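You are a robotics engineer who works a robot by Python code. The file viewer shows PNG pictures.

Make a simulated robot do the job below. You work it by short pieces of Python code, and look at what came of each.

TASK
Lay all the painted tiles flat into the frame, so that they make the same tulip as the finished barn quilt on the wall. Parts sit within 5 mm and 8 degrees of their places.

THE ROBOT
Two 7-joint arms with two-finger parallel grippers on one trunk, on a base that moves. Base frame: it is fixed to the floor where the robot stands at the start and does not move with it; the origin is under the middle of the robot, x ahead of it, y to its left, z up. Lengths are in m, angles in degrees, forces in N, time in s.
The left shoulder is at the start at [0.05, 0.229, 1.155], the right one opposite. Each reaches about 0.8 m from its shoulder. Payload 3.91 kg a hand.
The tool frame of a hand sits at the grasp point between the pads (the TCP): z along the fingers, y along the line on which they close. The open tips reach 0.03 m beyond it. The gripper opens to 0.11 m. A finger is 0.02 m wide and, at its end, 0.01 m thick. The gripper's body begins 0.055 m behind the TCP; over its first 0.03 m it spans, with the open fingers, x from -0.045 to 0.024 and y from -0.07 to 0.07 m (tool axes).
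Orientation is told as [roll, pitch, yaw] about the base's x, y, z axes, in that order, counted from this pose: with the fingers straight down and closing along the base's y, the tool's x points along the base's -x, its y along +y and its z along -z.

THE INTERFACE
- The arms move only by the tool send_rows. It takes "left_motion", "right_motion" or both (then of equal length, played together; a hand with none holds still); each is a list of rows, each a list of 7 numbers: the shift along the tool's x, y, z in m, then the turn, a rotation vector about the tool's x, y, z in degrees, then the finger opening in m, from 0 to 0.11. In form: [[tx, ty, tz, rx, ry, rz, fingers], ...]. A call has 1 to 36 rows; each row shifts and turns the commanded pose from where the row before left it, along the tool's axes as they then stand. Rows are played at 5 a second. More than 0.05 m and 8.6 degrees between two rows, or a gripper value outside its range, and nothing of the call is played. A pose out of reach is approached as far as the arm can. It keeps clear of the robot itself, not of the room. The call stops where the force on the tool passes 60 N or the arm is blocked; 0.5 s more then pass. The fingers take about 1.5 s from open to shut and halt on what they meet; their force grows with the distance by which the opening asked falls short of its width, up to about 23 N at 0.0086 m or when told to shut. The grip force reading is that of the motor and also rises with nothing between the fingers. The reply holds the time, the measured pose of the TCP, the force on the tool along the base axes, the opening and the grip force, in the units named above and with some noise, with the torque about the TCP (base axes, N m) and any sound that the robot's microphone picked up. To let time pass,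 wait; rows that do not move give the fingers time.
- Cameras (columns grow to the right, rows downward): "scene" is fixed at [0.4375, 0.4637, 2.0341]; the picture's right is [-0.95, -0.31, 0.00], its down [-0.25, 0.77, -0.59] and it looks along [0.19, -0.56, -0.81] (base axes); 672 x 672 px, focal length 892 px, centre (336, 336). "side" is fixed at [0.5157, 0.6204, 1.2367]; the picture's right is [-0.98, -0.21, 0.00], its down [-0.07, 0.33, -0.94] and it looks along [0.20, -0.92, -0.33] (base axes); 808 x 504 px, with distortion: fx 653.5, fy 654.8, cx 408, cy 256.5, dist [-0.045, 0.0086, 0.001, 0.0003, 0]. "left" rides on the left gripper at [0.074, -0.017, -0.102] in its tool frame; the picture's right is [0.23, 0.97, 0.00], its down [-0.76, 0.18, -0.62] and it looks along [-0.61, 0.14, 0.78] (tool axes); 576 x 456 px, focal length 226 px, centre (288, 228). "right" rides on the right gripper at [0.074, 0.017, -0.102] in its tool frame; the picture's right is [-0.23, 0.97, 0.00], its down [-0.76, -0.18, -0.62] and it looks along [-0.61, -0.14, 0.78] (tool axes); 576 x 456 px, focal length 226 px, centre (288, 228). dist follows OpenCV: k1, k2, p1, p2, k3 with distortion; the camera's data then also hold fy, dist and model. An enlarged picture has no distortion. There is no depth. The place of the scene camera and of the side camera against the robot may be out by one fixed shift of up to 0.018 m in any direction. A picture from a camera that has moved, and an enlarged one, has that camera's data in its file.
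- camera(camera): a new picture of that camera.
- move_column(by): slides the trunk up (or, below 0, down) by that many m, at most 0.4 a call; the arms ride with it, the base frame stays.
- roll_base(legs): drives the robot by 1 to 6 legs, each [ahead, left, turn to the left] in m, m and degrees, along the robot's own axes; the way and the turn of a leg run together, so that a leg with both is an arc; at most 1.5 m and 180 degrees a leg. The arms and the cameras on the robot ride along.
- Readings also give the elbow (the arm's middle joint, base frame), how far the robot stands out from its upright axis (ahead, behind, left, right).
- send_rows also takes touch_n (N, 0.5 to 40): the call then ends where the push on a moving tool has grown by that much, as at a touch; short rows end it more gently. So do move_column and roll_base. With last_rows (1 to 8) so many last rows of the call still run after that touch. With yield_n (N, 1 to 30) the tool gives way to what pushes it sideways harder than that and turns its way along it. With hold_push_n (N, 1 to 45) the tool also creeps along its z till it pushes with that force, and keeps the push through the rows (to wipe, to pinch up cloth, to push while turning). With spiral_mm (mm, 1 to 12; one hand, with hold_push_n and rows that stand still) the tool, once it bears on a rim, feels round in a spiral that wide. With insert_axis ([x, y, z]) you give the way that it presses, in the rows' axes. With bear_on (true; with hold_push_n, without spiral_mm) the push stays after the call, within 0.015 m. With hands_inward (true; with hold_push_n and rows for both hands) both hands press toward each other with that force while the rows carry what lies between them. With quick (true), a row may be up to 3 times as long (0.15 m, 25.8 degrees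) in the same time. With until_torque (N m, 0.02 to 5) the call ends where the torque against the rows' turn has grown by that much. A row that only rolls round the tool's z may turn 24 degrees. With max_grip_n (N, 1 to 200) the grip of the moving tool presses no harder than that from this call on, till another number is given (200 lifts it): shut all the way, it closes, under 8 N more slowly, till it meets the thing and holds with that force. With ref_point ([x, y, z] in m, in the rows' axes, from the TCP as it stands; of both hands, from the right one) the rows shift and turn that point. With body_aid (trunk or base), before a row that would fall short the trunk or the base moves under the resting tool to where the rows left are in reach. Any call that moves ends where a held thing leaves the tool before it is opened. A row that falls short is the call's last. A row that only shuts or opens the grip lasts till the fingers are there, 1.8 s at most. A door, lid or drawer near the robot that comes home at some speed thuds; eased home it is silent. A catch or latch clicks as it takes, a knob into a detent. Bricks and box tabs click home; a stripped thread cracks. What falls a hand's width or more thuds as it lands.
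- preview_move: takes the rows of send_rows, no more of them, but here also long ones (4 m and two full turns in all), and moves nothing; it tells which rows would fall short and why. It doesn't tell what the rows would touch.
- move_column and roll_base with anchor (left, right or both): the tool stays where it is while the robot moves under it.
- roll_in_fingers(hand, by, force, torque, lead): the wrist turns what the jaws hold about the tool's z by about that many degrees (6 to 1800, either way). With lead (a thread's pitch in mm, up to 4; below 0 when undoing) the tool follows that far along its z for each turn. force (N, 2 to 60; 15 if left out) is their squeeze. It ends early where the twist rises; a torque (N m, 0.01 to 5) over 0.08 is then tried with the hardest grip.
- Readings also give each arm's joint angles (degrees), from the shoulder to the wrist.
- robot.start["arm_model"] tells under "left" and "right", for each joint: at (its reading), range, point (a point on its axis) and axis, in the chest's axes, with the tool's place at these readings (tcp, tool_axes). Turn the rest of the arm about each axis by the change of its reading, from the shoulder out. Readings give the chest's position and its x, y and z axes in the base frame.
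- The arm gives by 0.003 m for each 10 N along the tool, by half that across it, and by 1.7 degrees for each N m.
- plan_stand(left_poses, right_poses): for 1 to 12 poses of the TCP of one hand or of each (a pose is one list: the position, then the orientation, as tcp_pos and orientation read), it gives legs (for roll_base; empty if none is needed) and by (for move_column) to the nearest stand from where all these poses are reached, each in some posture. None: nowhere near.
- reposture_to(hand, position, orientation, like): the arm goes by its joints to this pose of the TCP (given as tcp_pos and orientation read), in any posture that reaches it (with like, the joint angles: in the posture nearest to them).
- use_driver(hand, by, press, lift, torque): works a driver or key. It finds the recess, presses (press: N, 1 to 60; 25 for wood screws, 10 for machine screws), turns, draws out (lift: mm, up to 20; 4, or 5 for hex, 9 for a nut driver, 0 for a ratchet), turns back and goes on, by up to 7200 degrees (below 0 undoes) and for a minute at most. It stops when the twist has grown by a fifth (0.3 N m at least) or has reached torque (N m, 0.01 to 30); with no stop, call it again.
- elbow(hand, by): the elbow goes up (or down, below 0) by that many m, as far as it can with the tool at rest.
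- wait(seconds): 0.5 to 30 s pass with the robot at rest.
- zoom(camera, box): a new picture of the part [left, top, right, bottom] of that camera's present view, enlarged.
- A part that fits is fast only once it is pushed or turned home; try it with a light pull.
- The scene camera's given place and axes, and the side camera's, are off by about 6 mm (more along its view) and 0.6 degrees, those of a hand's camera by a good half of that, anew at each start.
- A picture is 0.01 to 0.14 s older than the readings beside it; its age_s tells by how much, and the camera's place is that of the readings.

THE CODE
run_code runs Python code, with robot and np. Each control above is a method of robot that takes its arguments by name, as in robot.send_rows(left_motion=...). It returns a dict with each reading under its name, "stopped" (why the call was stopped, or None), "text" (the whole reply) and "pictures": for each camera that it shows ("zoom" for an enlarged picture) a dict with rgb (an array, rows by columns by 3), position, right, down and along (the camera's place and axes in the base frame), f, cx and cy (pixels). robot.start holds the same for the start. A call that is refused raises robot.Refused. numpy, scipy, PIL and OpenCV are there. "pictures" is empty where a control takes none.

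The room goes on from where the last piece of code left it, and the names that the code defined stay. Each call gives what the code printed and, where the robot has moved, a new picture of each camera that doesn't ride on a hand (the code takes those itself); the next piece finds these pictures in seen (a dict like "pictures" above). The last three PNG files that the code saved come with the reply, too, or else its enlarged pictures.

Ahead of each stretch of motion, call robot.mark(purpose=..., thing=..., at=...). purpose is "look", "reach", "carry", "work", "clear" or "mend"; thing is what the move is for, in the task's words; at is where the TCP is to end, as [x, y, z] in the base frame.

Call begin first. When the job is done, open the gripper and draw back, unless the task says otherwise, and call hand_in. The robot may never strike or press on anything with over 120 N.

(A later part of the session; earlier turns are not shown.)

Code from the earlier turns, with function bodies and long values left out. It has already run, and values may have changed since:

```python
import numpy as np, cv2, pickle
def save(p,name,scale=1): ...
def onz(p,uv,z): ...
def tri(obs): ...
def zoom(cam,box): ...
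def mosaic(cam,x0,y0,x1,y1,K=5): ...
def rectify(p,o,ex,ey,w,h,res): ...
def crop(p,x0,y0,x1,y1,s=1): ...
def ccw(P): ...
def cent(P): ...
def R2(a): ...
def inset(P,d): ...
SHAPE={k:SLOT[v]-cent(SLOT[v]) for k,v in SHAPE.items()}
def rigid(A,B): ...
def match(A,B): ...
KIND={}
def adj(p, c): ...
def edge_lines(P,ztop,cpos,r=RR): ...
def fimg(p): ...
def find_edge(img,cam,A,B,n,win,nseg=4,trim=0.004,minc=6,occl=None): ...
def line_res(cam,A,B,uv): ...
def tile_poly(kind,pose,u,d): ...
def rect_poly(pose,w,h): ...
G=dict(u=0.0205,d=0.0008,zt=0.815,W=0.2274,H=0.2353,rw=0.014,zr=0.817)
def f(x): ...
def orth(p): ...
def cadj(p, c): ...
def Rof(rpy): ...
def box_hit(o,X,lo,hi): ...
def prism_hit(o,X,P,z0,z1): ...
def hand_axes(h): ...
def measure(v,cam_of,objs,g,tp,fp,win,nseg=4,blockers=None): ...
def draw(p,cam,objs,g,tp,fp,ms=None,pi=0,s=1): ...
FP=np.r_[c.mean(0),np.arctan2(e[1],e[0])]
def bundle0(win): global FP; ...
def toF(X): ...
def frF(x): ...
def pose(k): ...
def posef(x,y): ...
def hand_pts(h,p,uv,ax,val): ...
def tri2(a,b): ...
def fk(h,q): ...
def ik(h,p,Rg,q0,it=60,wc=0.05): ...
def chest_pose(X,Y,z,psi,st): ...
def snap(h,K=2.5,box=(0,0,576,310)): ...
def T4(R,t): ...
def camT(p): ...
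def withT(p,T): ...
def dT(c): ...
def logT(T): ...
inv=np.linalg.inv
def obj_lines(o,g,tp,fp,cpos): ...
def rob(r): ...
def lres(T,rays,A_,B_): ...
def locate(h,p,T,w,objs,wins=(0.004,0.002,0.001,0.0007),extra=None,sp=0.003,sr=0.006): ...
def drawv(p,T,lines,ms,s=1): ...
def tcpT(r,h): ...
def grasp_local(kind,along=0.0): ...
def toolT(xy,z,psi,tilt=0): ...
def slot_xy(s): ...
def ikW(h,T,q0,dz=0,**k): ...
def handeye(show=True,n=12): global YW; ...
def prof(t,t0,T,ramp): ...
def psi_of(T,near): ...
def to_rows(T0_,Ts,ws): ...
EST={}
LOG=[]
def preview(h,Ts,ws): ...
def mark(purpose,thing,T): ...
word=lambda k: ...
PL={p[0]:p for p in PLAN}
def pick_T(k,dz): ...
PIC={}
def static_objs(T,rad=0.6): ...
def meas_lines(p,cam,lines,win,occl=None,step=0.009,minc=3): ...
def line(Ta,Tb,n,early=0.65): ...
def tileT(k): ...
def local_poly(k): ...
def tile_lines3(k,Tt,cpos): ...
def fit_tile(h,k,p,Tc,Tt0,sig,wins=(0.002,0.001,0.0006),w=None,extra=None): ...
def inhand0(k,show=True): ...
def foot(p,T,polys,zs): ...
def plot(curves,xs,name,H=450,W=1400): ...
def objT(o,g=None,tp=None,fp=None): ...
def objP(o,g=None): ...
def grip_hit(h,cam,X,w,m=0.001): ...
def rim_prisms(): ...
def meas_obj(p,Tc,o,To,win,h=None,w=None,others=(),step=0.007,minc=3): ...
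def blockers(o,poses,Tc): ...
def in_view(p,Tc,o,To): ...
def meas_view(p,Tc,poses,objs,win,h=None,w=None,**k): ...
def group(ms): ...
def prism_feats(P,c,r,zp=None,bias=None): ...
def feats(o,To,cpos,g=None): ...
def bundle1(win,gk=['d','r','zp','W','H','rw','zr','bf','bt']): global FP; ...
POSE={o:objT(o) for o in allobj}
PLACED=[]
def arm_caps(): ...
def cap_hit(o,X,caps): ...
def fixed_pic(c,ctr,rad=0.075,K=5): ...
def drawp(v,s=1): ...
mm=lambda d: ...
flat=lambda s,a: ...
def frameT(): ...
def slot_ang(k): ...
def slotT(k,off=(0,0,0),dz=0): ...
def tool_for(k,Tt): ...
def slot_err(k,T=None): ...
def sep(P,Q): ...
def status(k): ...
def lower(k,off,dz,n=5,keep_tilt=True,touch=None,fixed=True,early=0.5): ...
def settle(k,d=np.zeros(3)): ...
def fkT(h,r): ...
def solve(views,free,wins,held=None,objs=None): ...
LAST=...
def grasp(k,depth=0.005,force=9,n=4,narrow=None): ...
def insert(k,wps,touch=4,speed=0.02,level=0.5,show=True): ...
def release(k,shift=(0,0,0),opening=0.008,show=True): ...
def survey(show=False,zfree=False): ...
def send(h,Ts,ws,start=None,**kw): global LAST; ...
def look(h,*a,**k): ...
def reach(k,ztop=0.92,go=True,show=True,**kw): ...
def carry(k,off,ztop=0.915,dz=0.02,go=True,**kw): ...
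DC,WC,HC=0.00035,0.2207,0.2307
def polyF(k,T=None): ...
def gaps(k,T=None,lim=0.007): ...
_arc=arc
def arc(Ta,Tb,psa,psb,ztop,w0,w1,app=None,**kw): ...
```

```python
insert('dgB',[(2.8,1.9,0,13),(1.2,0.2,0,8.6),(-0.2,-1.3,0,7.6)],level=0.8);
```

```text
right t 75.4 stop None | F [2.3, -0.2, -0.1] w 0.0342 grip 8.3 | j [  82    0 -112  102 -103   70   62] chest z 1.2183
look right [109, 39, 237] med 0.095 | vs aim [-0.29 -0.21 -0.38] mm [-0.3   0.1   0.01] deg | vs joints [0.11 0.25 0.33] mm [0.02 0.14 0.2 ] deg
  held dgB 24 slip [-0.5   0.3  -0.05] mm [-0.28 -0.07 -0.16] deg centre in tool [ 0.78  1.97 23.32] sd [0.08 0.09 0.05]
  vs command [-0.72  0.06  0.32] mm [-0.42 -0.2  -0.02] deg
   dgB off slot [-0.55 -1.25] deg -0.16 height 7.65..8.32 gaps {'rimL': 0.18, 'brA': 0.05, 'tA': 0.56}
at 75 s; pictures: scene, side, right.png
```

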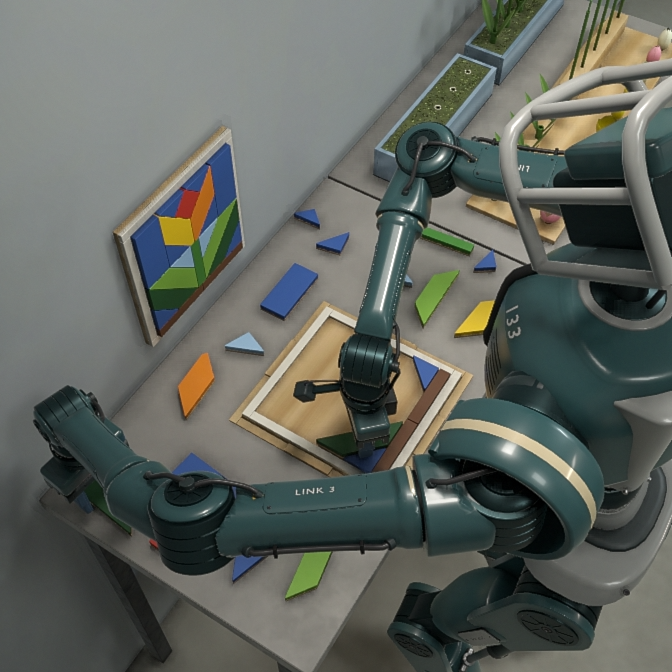

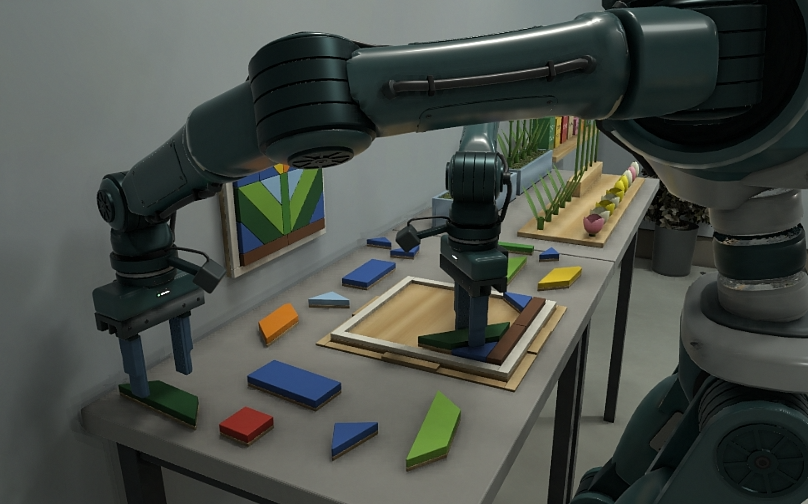

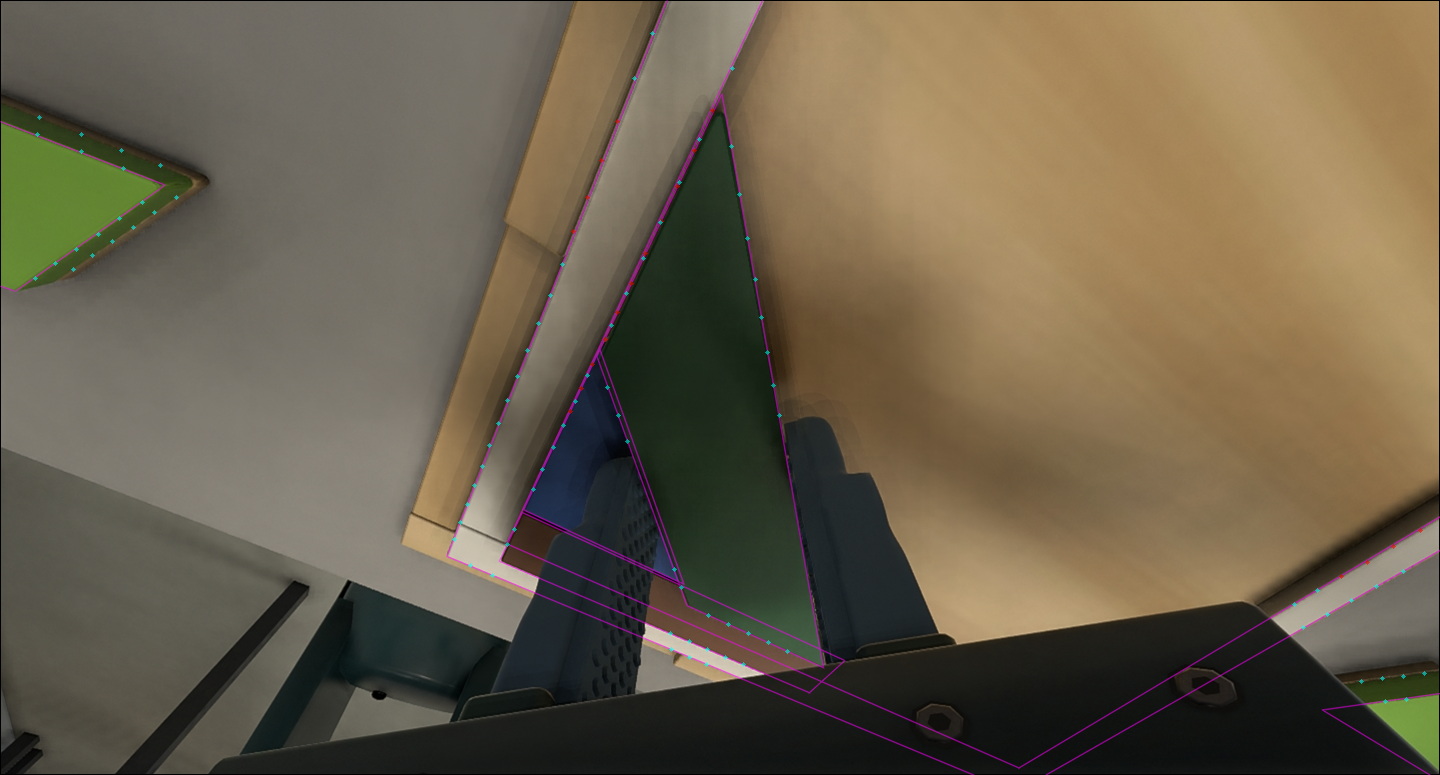

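```python
release('dgB'); save(PIC['views'][2]['p'],'a.png',2)
```

```text
right t 76.3 stop None | F [-0.4, -0.5, -0.4] w 0.0423 grip 0.0 | j [  82    0 -112  103 -103   70   62] chest z 1.2182
look right [147, 36, 231] med 0.063 | vs aim [-0.52 -0.58 -0.18] mm [ 0.49  0.2  -0.04] deg | vs joints [ 0.37  0.01 -0.34] mm [-0.09  0.3   0.03] deg
  shifted tA [-0.05 -0.31 -0.  ] mm [-0. -0. -0.] deg
  vs command [-1.1  -0.54  0.08] mm [ 0.16  0.04 -0.05] deg
   dgB off slot [-0.52 -0.98] deg -0.06 height 0.01..0.01 gaps {'rimL': 0.19, 'brA': 0.42, 'tA': 0.82}
at 76 s; pictures: scene, side, right.png, a.png
```

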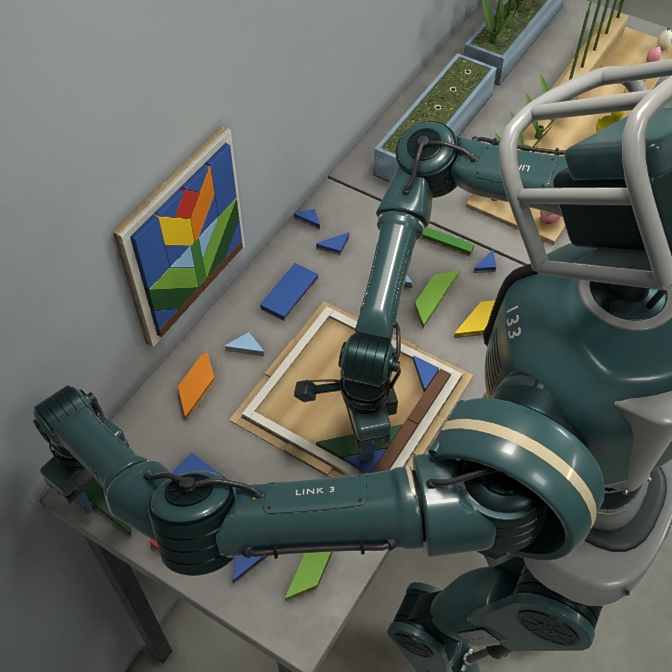

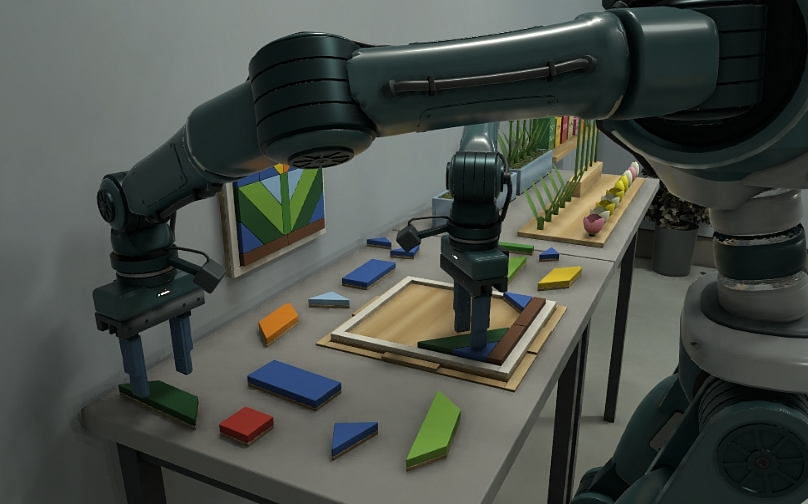

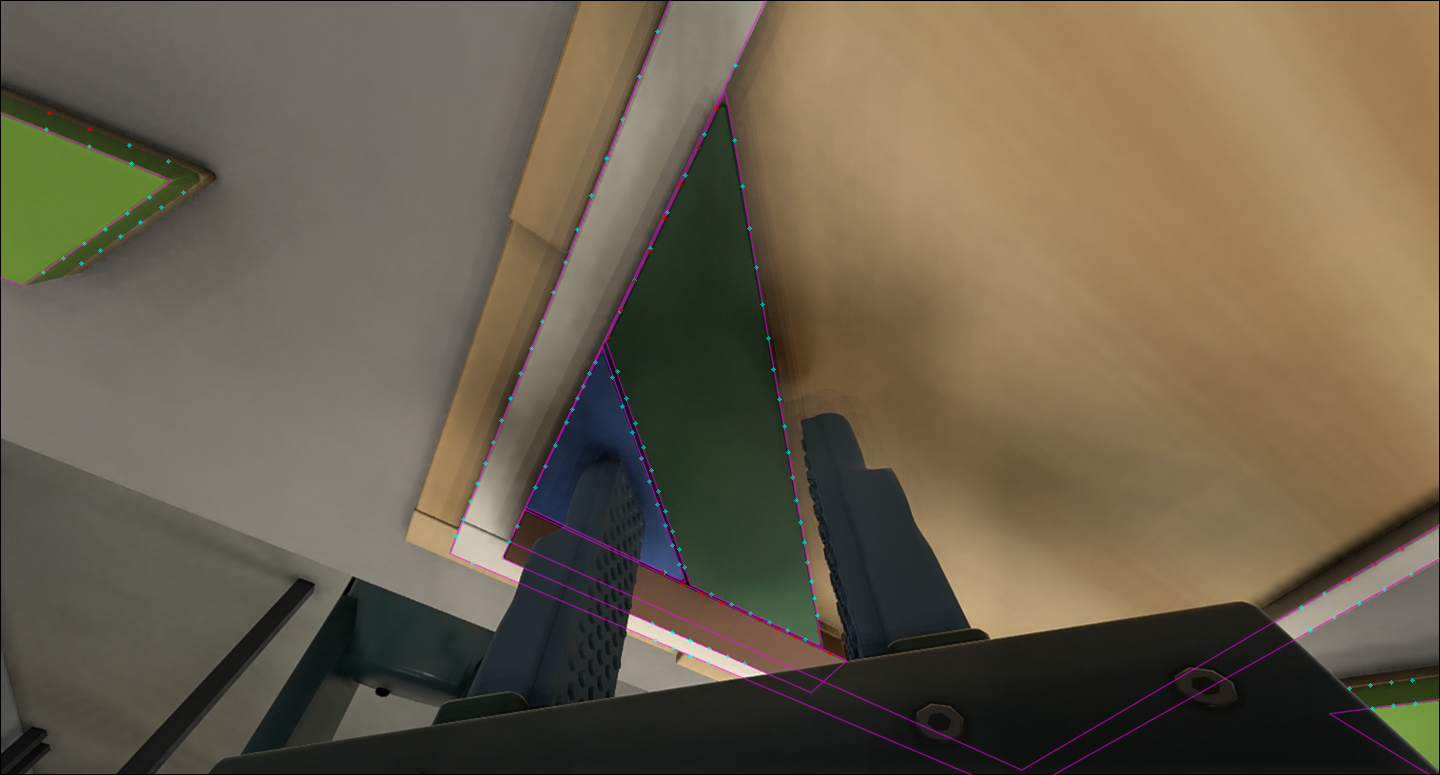

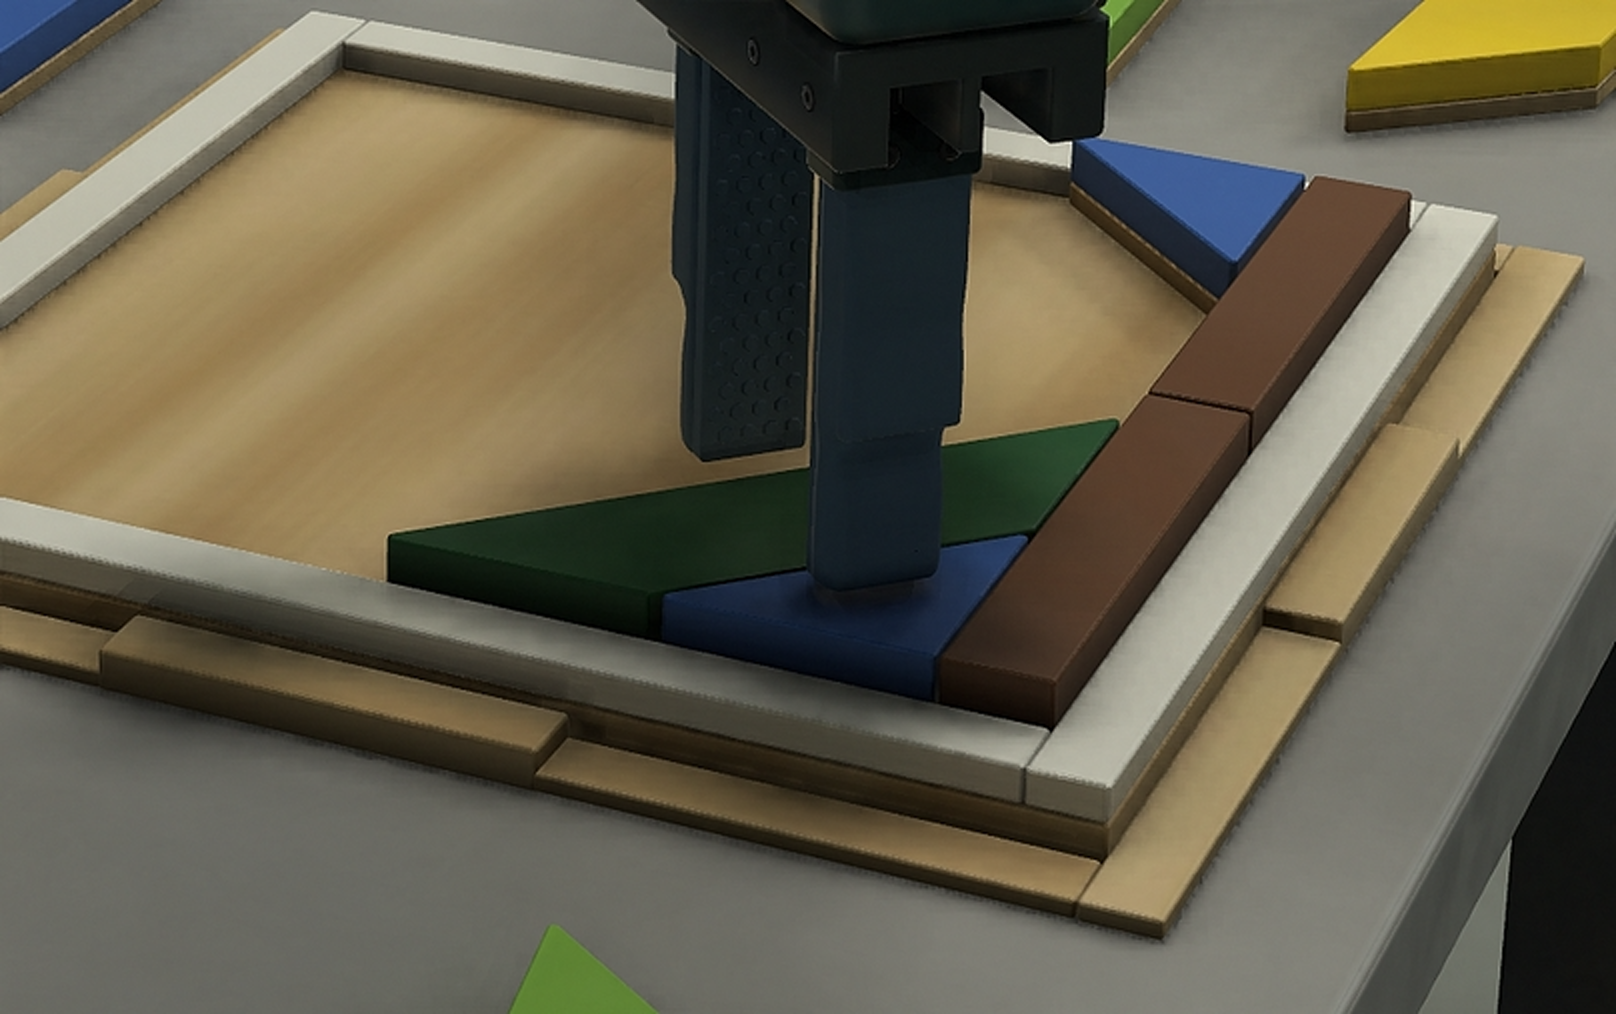

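```python
PL['lgB']=('lgB','right','lgL',-88.7,-135); PL['lgA']=('lgA','left','lgR',100,-45)
if reach('lgB',show=False):
    survey()
    if grasp('lgB',0.0044): carry('lgB',(3.5,3),app=(-5,-5))
```

```text
reach lgB 15 every row is in reach
right t 79.9 stop None | F [0.3, -0.3, -0.4] w 0.0502 grip 0.1 | j [  91   60 -122  123 -108   64  -24] chest z 1.2201
look right [123] med 0.061 | vs aim [ 0.28 -1.46 -0.68] mm [0.23 0.16 0.17] deg | vs joints [-1.06  0.78  0.93] mm [-0.02  0.21 -0.11] deg
  vs command [ 0.28 -1.46 -0.68] mm [0.23 0.16 0.17] deg
survey [220, 407] {'brA': [-0.8, -0.7, 0.1], 'brB': [0.2, -0.7, -0.2], 'tA': [-0.9, -0.9, -0.1], 'tC': [-0.1, 0.3, -0.1], 'dgB': [-0.4, -1.3, 0.1]}
  shifted dgB [ 0.13 -0.37 -0.  ] mm [0.  0.  0.2] deg
right t 82.1 stop None | F [0.3, 0.1, 0.3] w 0.0343 grip 7.8 | j [  88   59 -123  120 -111   62  -23] chest z 1.22
look right [115] med 0.051 | vs aim [-0.78  0.63 -0.09] mm [ 0.08 -0.25 -0.26] deg | vs joints [-1.02  0.65  0.94] mm [ 0.06  0.2  -0.06] deg
  held lgB 36 moved [-0.35 -0.51  0.1 ] mm [0.09 0.05 0.17] deg centre in tool [ 1.02 -1.95 25.58] sd [0.08 0.08 0.09]
  vs command [-0.51 -0.62 -0.62] mm [ 0.26 -0.12 -0.12] deg
carry lgB 15 every row is in reach
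right t 85.4 stop None | F [-0.9, -0.4, -0.4] w 0.0342 grip 8.2 | j [  79    8 -107  104 -105   75   55] chest z 1.2215
look right [160, 73, 329] med 0.079 | vs aim [-0.78  0.2   1.48] mm [-0.02  0.03 -0.02] deg | vs joints [-0.7  -1.62 -0.09] mm [-0.06  0.22  0.01] deg
  held lgB 33 slip [ 0.12 -0.24  0.14] mm [-0.11  0.04  0.08] deg centre in tool [ 1.27 -1.87 25.44] sd [0.08 0.08 0.05]
  vs command [-0.78  0.2   1.48] mm [-0.02  0.03 -0.02] deg
   lgB off slot [4.09 2.87] deg 0.10 height 18.52..18.76 gaps {'rimL': 5.21, 'brA': 4.81, 'brB': 6.65}
at 85 s; pictures: scene, side, right.png
```

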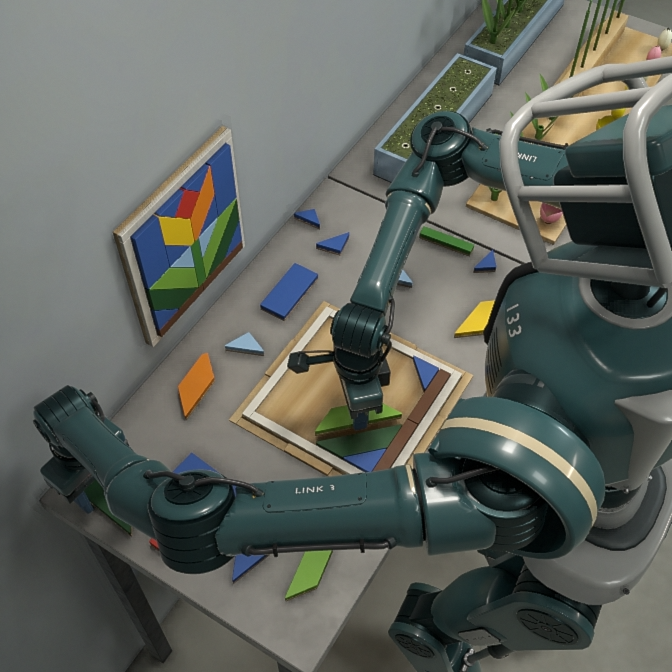

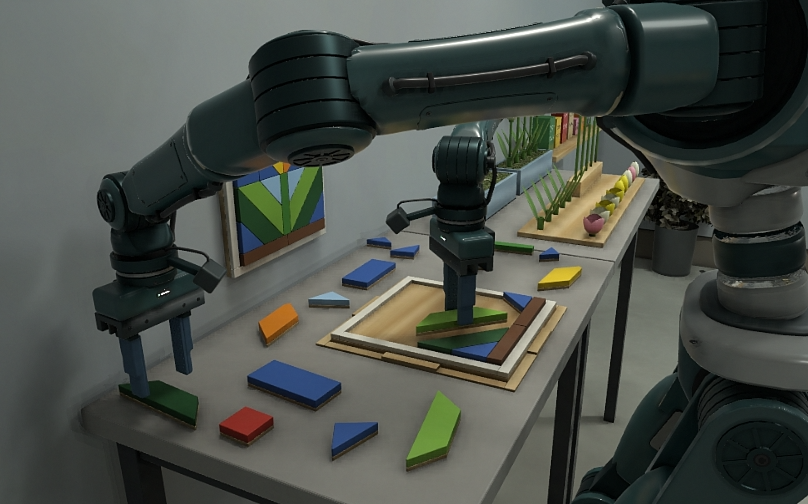

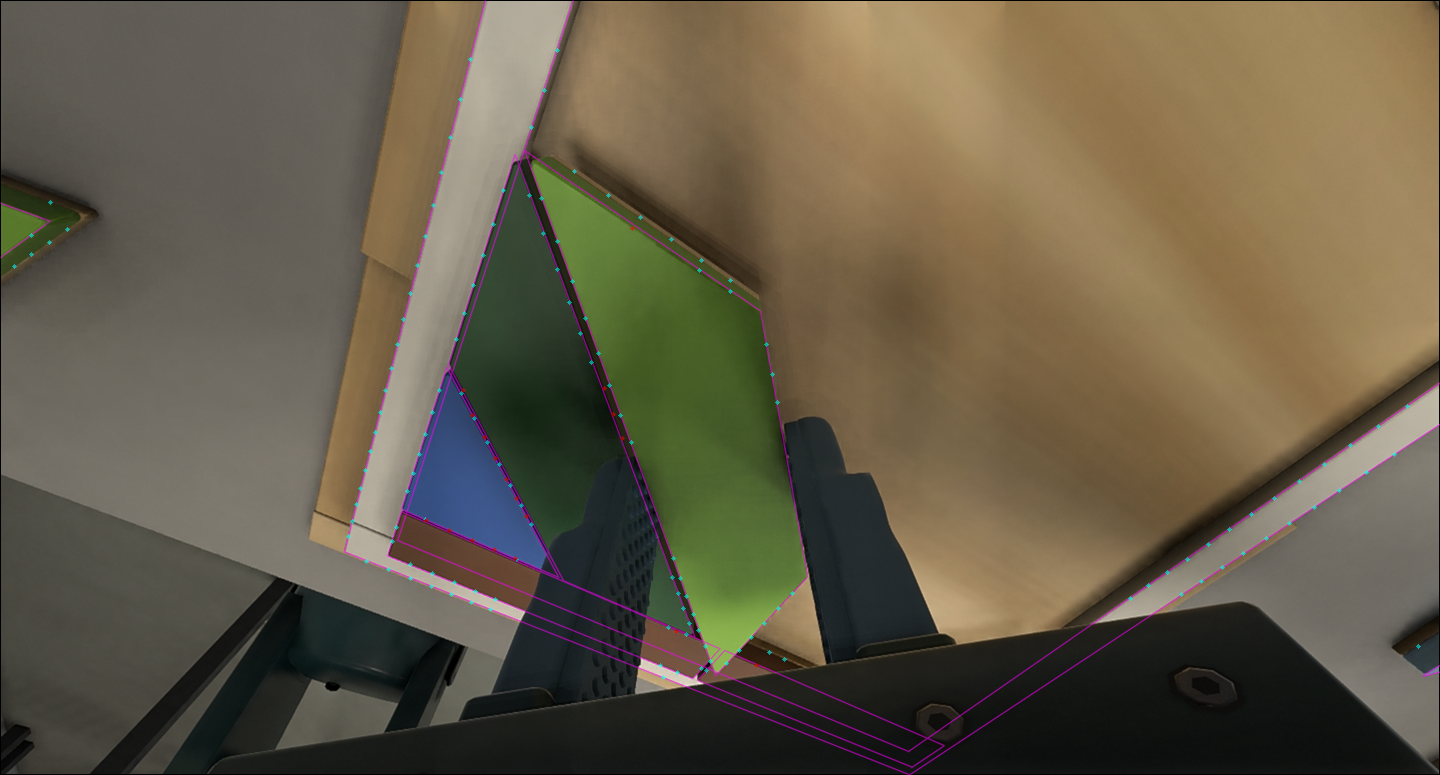

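```python
def depth(k): return 30-(inv(EST[PL[k][1]])@POSE[k])[2,3]*1000
def ready(k,want,tol=0.9,gmin=-0.35):
    e,z,t=slot_err(k); g=gaps(k); M=inv(frameT())@POSE[k]; zz=(objP(k)@M[2,:2]+M[2,3])*1000
    ok=np.linalg.norm(e[:2]*1000-want)<tol and min(g.values())*1000>gmin and zz.max()<depth(k)+3.2 and zz.max()-zz.min()<1.8 and not LAST['stopped']
    print('  ready',ok); return ok
def place(k,want,mid,nxt=None,tol=0.9,clear=0.9,first=None,**kw):
    hgt=depth(k)+clear; e,z,t=slot_err(k); e=e[:2]*1000; want=np.array(want,float); m=want+mid; a=first if first is not None else e+(m-e)*0.45
    insert(k,[(a[0],a[1],0,13),(m[0],m[1],0,hgt+0.9),(want[0],want[1],0,hgt)],level=0.8,**kw)
    if ready(k,want,tol): release(k); return True
place('lgB',(-1.0,-1.5),(1.3,1.3))
```

```text
right t 86.8 stop None | F [0.4, -0.5, -0.5] w 0.0342 grip 8.1 | j [  78    6 -108  102 -106   75   55] chest z 1.2215
look right [119, 61, 294] med 0.029 | vs aim [ 0.06 -0.45  0.  ] mm [-0.18  0.05 -0.14] deg | vs joints [-0.99 -1.35  0.35] mm [-0.14  0.21  0.  ] deg
  held lgB 32 slip [-0.03 -0.04 -0.02] mm [ 0.04 -0.14  0.  ] deg centre in tool [ 1.27 -1.82 25.46] sd [0.09 0.1  0.06]
  vs command [-0.56 -0.28  1.19] mm [-0.19  0.08 -0.16] deg
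   lgB off slot [-1.29 -1.69] deg 0.15 height 5.25..5.58 gaps {'rimL': -0.2, 'brA': 0.42, 'dgB': 0.27}
  ready True
right t 87.4 stop None | F [0.6, -0.6, -0.8] w 0.0419 grip 0.1 | j [  78    6 -108  102 -106   75   55] chest z 1.2215
look right [143, 62, 292] med 0.069 | vs aim [ 0.13  0.01 -0.02] mm [ 0.03 -0.04  0.  ] deg | vs joints [-0.86 -1.34  0.33] mm [-0.11  0.16  0.01] deg
  shifted lgB [-0.51 -0.52  0.  ] mm [ 0.    0.   -0.03] deg
  vs command [-0.32 -0.22  0.93] mm [-0.13  0.02 -0.12] deg
   lgB off slot [-0.79 -1.16] deg 0.12 height 0.00..0.01 gaps {'rimL': 0.32, 'brA': 1.0, 'dgB': 0.94}
at 87 s; pictures: scene, side, right.png
```

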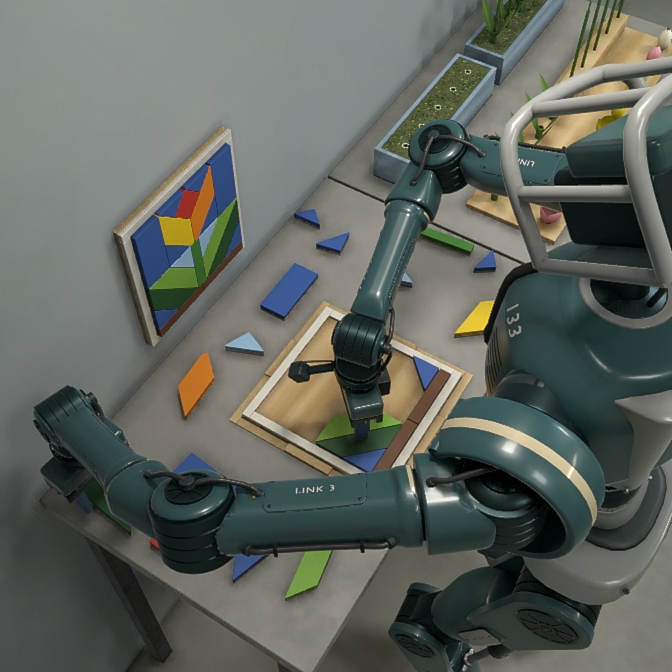

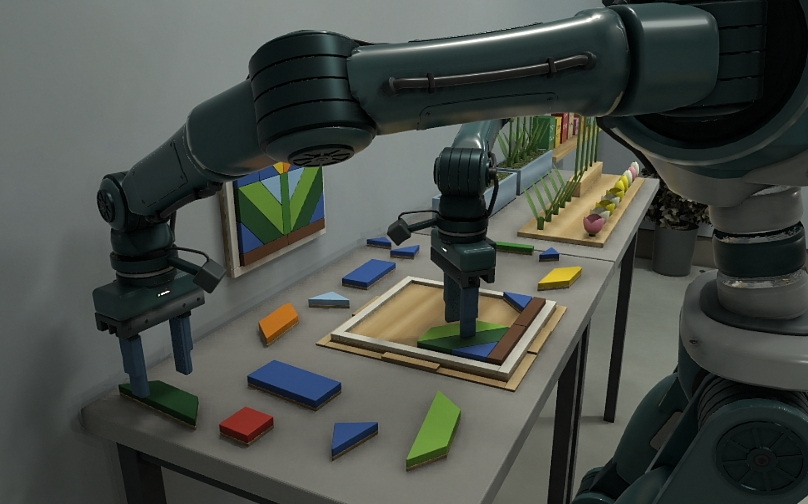

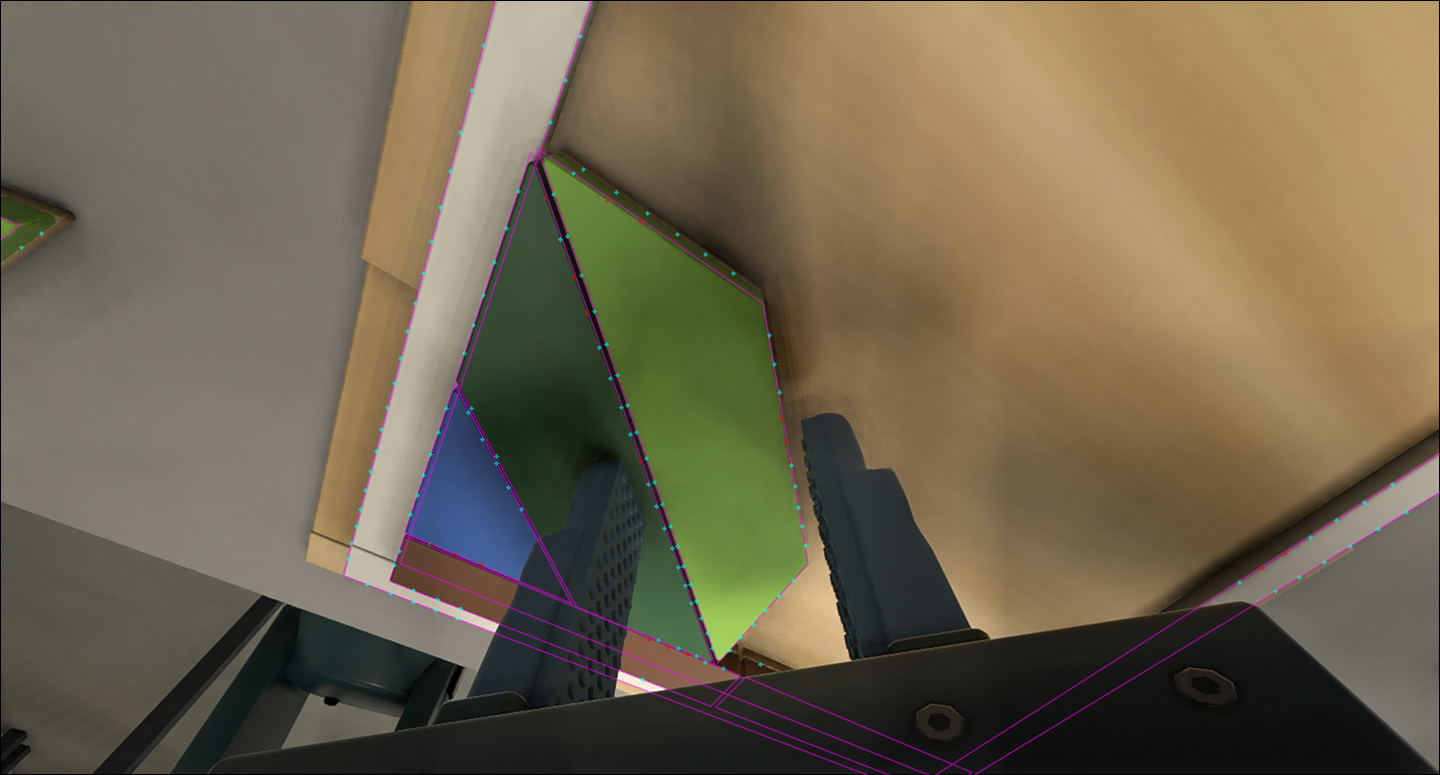

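```python
PL['stem']=('stem','right','stem',-174.7,-180)
if reach('stem',show=False):
    survey(); look('left',show=False)
    T,ps,w=pick_T('dgA',-0.0044); print(preview('left',line(EST['left'],T,4),[0.05]*4))
```

```text
reach stem 17 every row is in reach
right t 91.1 stop None | F [-1.0, -0.1, -0.3] w 0.035 grip 0.0 | j [  83   74 -111  109 -101   65   32] chest z 1.2236
look right [134] med 0.112 | vs aim [-1.52  0.3  -1.77] mm [-0.23 -0.22 -0.18] deg | vs joints [-0.5   0.21 -0.05] mm [ 0.03 -0.04 -0.1 ] deg
  vs command [-1.52  0.3  -1.77] mm [-0.23 -0.22 -0.18] deg
survey [237, 448] {'brA': [-0.8, -0.8, -0.1], 'brB': [0.2, -0.7, -0.2], 'tA': [-0.9, -0.9, -0.1], 'tC': [-0.1, 0.3, -0.1], 'dgB': [-0.2, -1.3, -0.4], 'lgB': [-0.6, -0.9, 0.0]}
  shifted dgB [0.53 0.26 0.  ] mm [ 0.   -0.   -0.51] deg
look left [75] med 0.064 | vs aim [0.04 0.52 0.01] mm [0.09 0.06 0.02] deg | vs joints [0.15 0.68 0.63] mm [0.21 0.08 0.03] deg
  vs command [-0.4   1.21  1.32] mm [0.39 0.1  0.07] deg
every row is in reach
at 91 s; pictures: scene, side, 561_zoom.png, 562_zoom.png, 563_zoom.png
```

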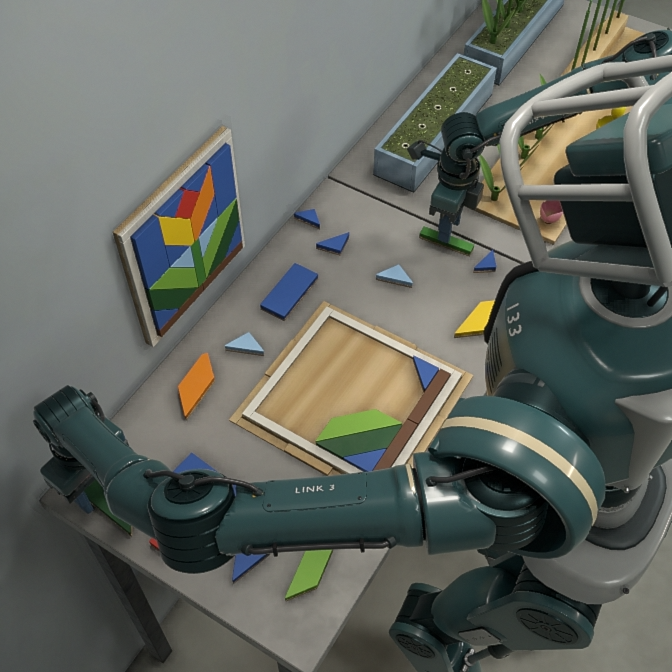

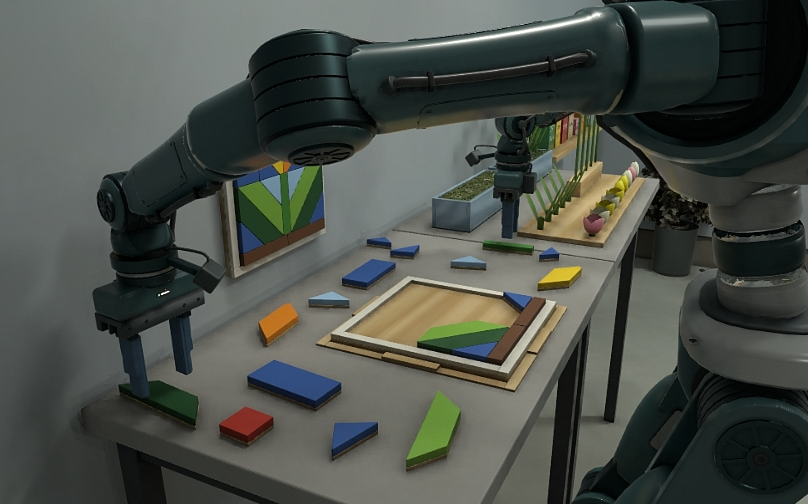

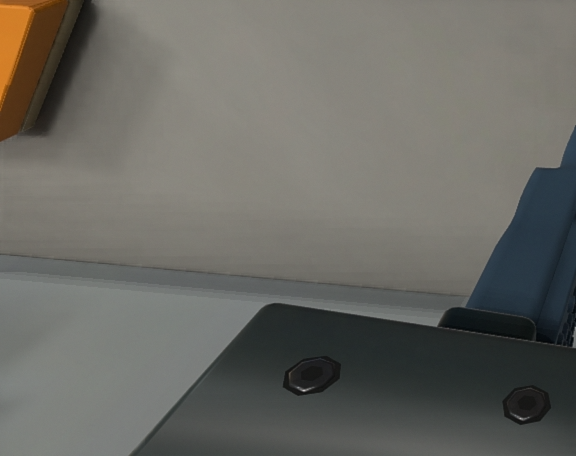

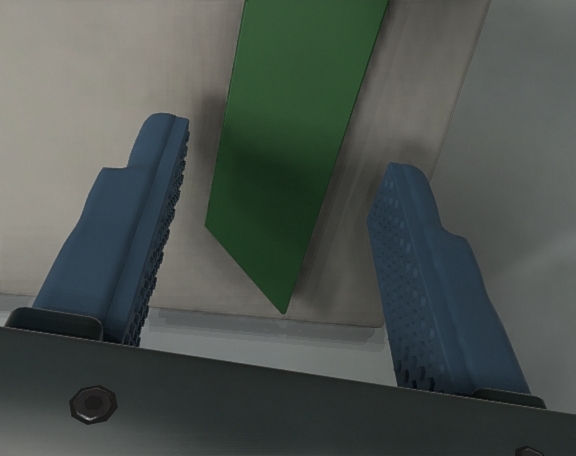

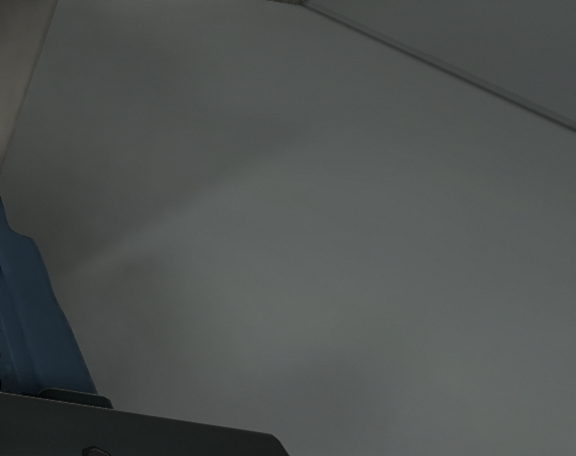

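```python
if grasp('dgA',0.0042): carry('dgA',(-4.5,4),app=(5,-5))
```

```text
left t 93.8 stop None | F [-0.2, -0.6, -1.3] w 0.0342 grip 7.9 | j [  82   36 -113   54  -79   64 -170] chest z 1.2236
look left [46] med 0.043 | vs aim [-0.51 -1.33 -0.49] mm [-0.35  0.03  0.08] deg | vs joints [-0.73 -0.6   0.11] mm [0.22 0.02 0.06] deg
  held dgA 35 moved [-0.55 -1.27  0.  ] mm [0.04 0.01 0.07] deg centre in tool [-2.000e-02  1.850e+00  2.629e+01] sd [0.18 0.26 0.1 ]
  vs command [-0.8  -0.48  0.56] mm [-0.03  0.12  0.14] deg
carry dgA 20 every row is in reach
left t 98.1 stop None | F [-0.1, -0.2, -0.5] w 0.0342 grip 7.4 | j [  87   -3 -114  101  -98   68 -119] chest z 1.2235
look left [359, 13, 296] med 0.048 | vs aim [-0.46  0.65 -0.4 ] mm [-0.05  0.21  0.05] deg | vs joints [-0.25  0.33  0.14] mm [ 0.07  0.02 -0.1 ] deg
  held dgA 35 slip [-0.16  0.37  0.22] mm [-0.01  0.06 -0.27] deg centre in tool [ 0.35  2.   26.07] sd [0.06 0.08 0.07]
  shifted dgB [0.3  0.07 0.  ] mm [-0.   -0.    0.14] deg
  vs command [-0.46  0.65 -0.4 ] mm [-0.05  0.21  0.05] deg
   dgA off slot [-4.97  4.67] deg -0.28 height 20.32..20.94 gaps {'rimR': 5.38, 'brA': 6.73, 'brB': 6.14}
at 98 s; pictures: scene, side, left.png
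```

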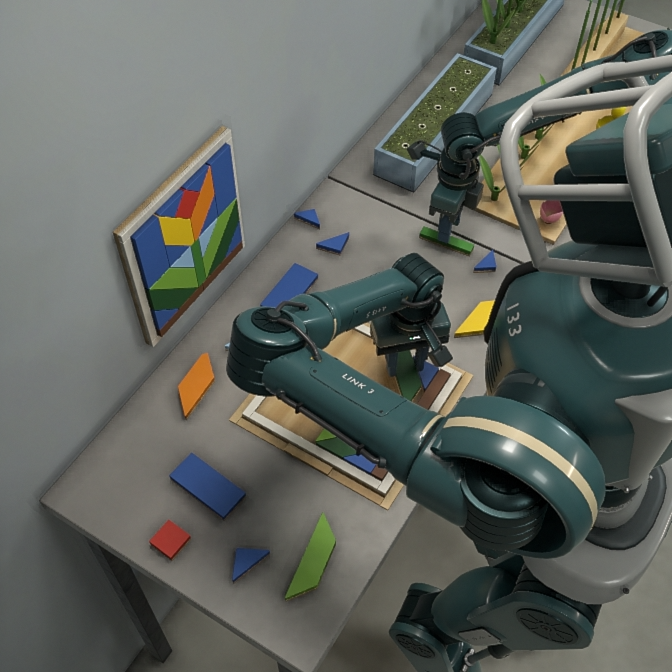

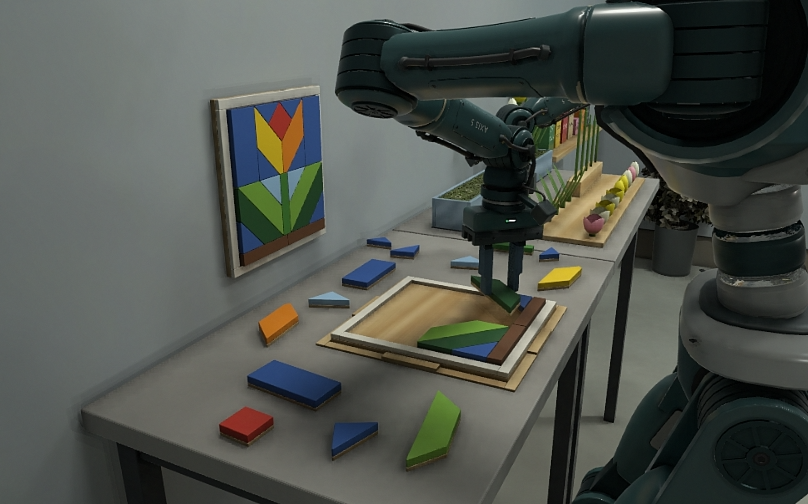

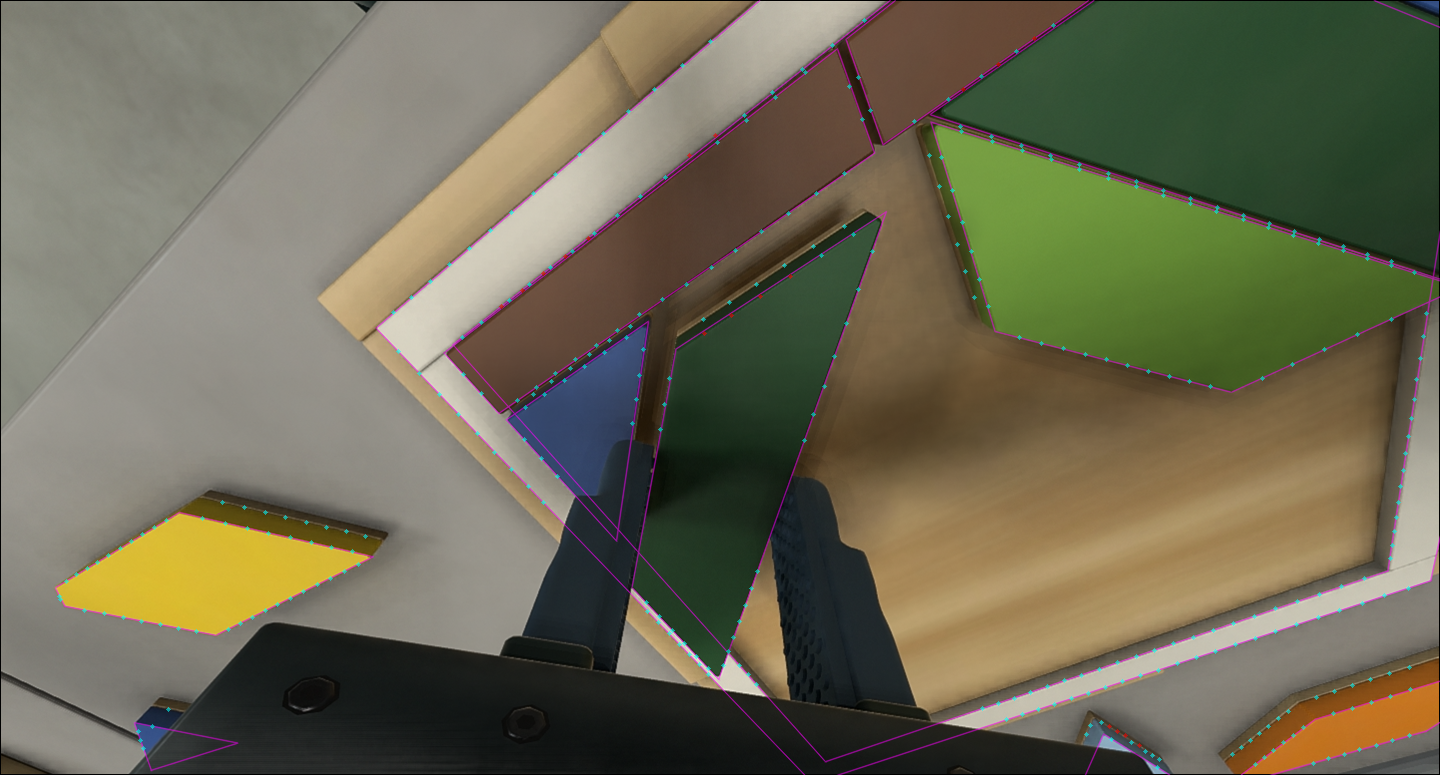

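```python
if place('dgA',(0.7,-1.4),(-1.5,1.5),show=False):
    if reach('lgA',ztop=0.91,show=False):
        survey()
        if grasp('lgA',0.0044): carry('lgA',(-3.5,3),app=(5,-5),ztop=0.91)
```

```text
left t 99.7 stop None | F [1.5, 1.6, 2.5] w 0.0341 grip 7.4 | j [  85   -4 -116  100 -100   66 -118] chest z 1.2236
look left [259, 11, 301] med 0.054 | vs aim [0.18 0.41 0.28] mm [ 0.11 -0.27 -0.16] deg | vs joints [-0.22  0.13  0.4 ] mm [ 0.06  0.02 -0.12] deg
  held dgA 29 slip [ 0.1  -0.04 -0.  ] mm [0.   0.02 0.  ] deg centre in tool [ 0.25  2.04 26.07] sd [0.09 0.1  0.07]
  shifted tC [-0.4  -0.06 -0.  ] mm [-0.   -0.    0.02] deg
  vs command [-0.14  0.94 -0.04] mm [ 0.07 -0.11 -0.12] deg
   dgA off slot [ 0.45 -1.12] deg 0.15 height 4.26..4.77 gaps {'rimR': 0.28, 'brB': 0.23, 'tC': -0.42}
  ready False
at 100 s; pictures: scene, side, 593_zoom.png, 594_zoom.png, 595_zoom.png
```

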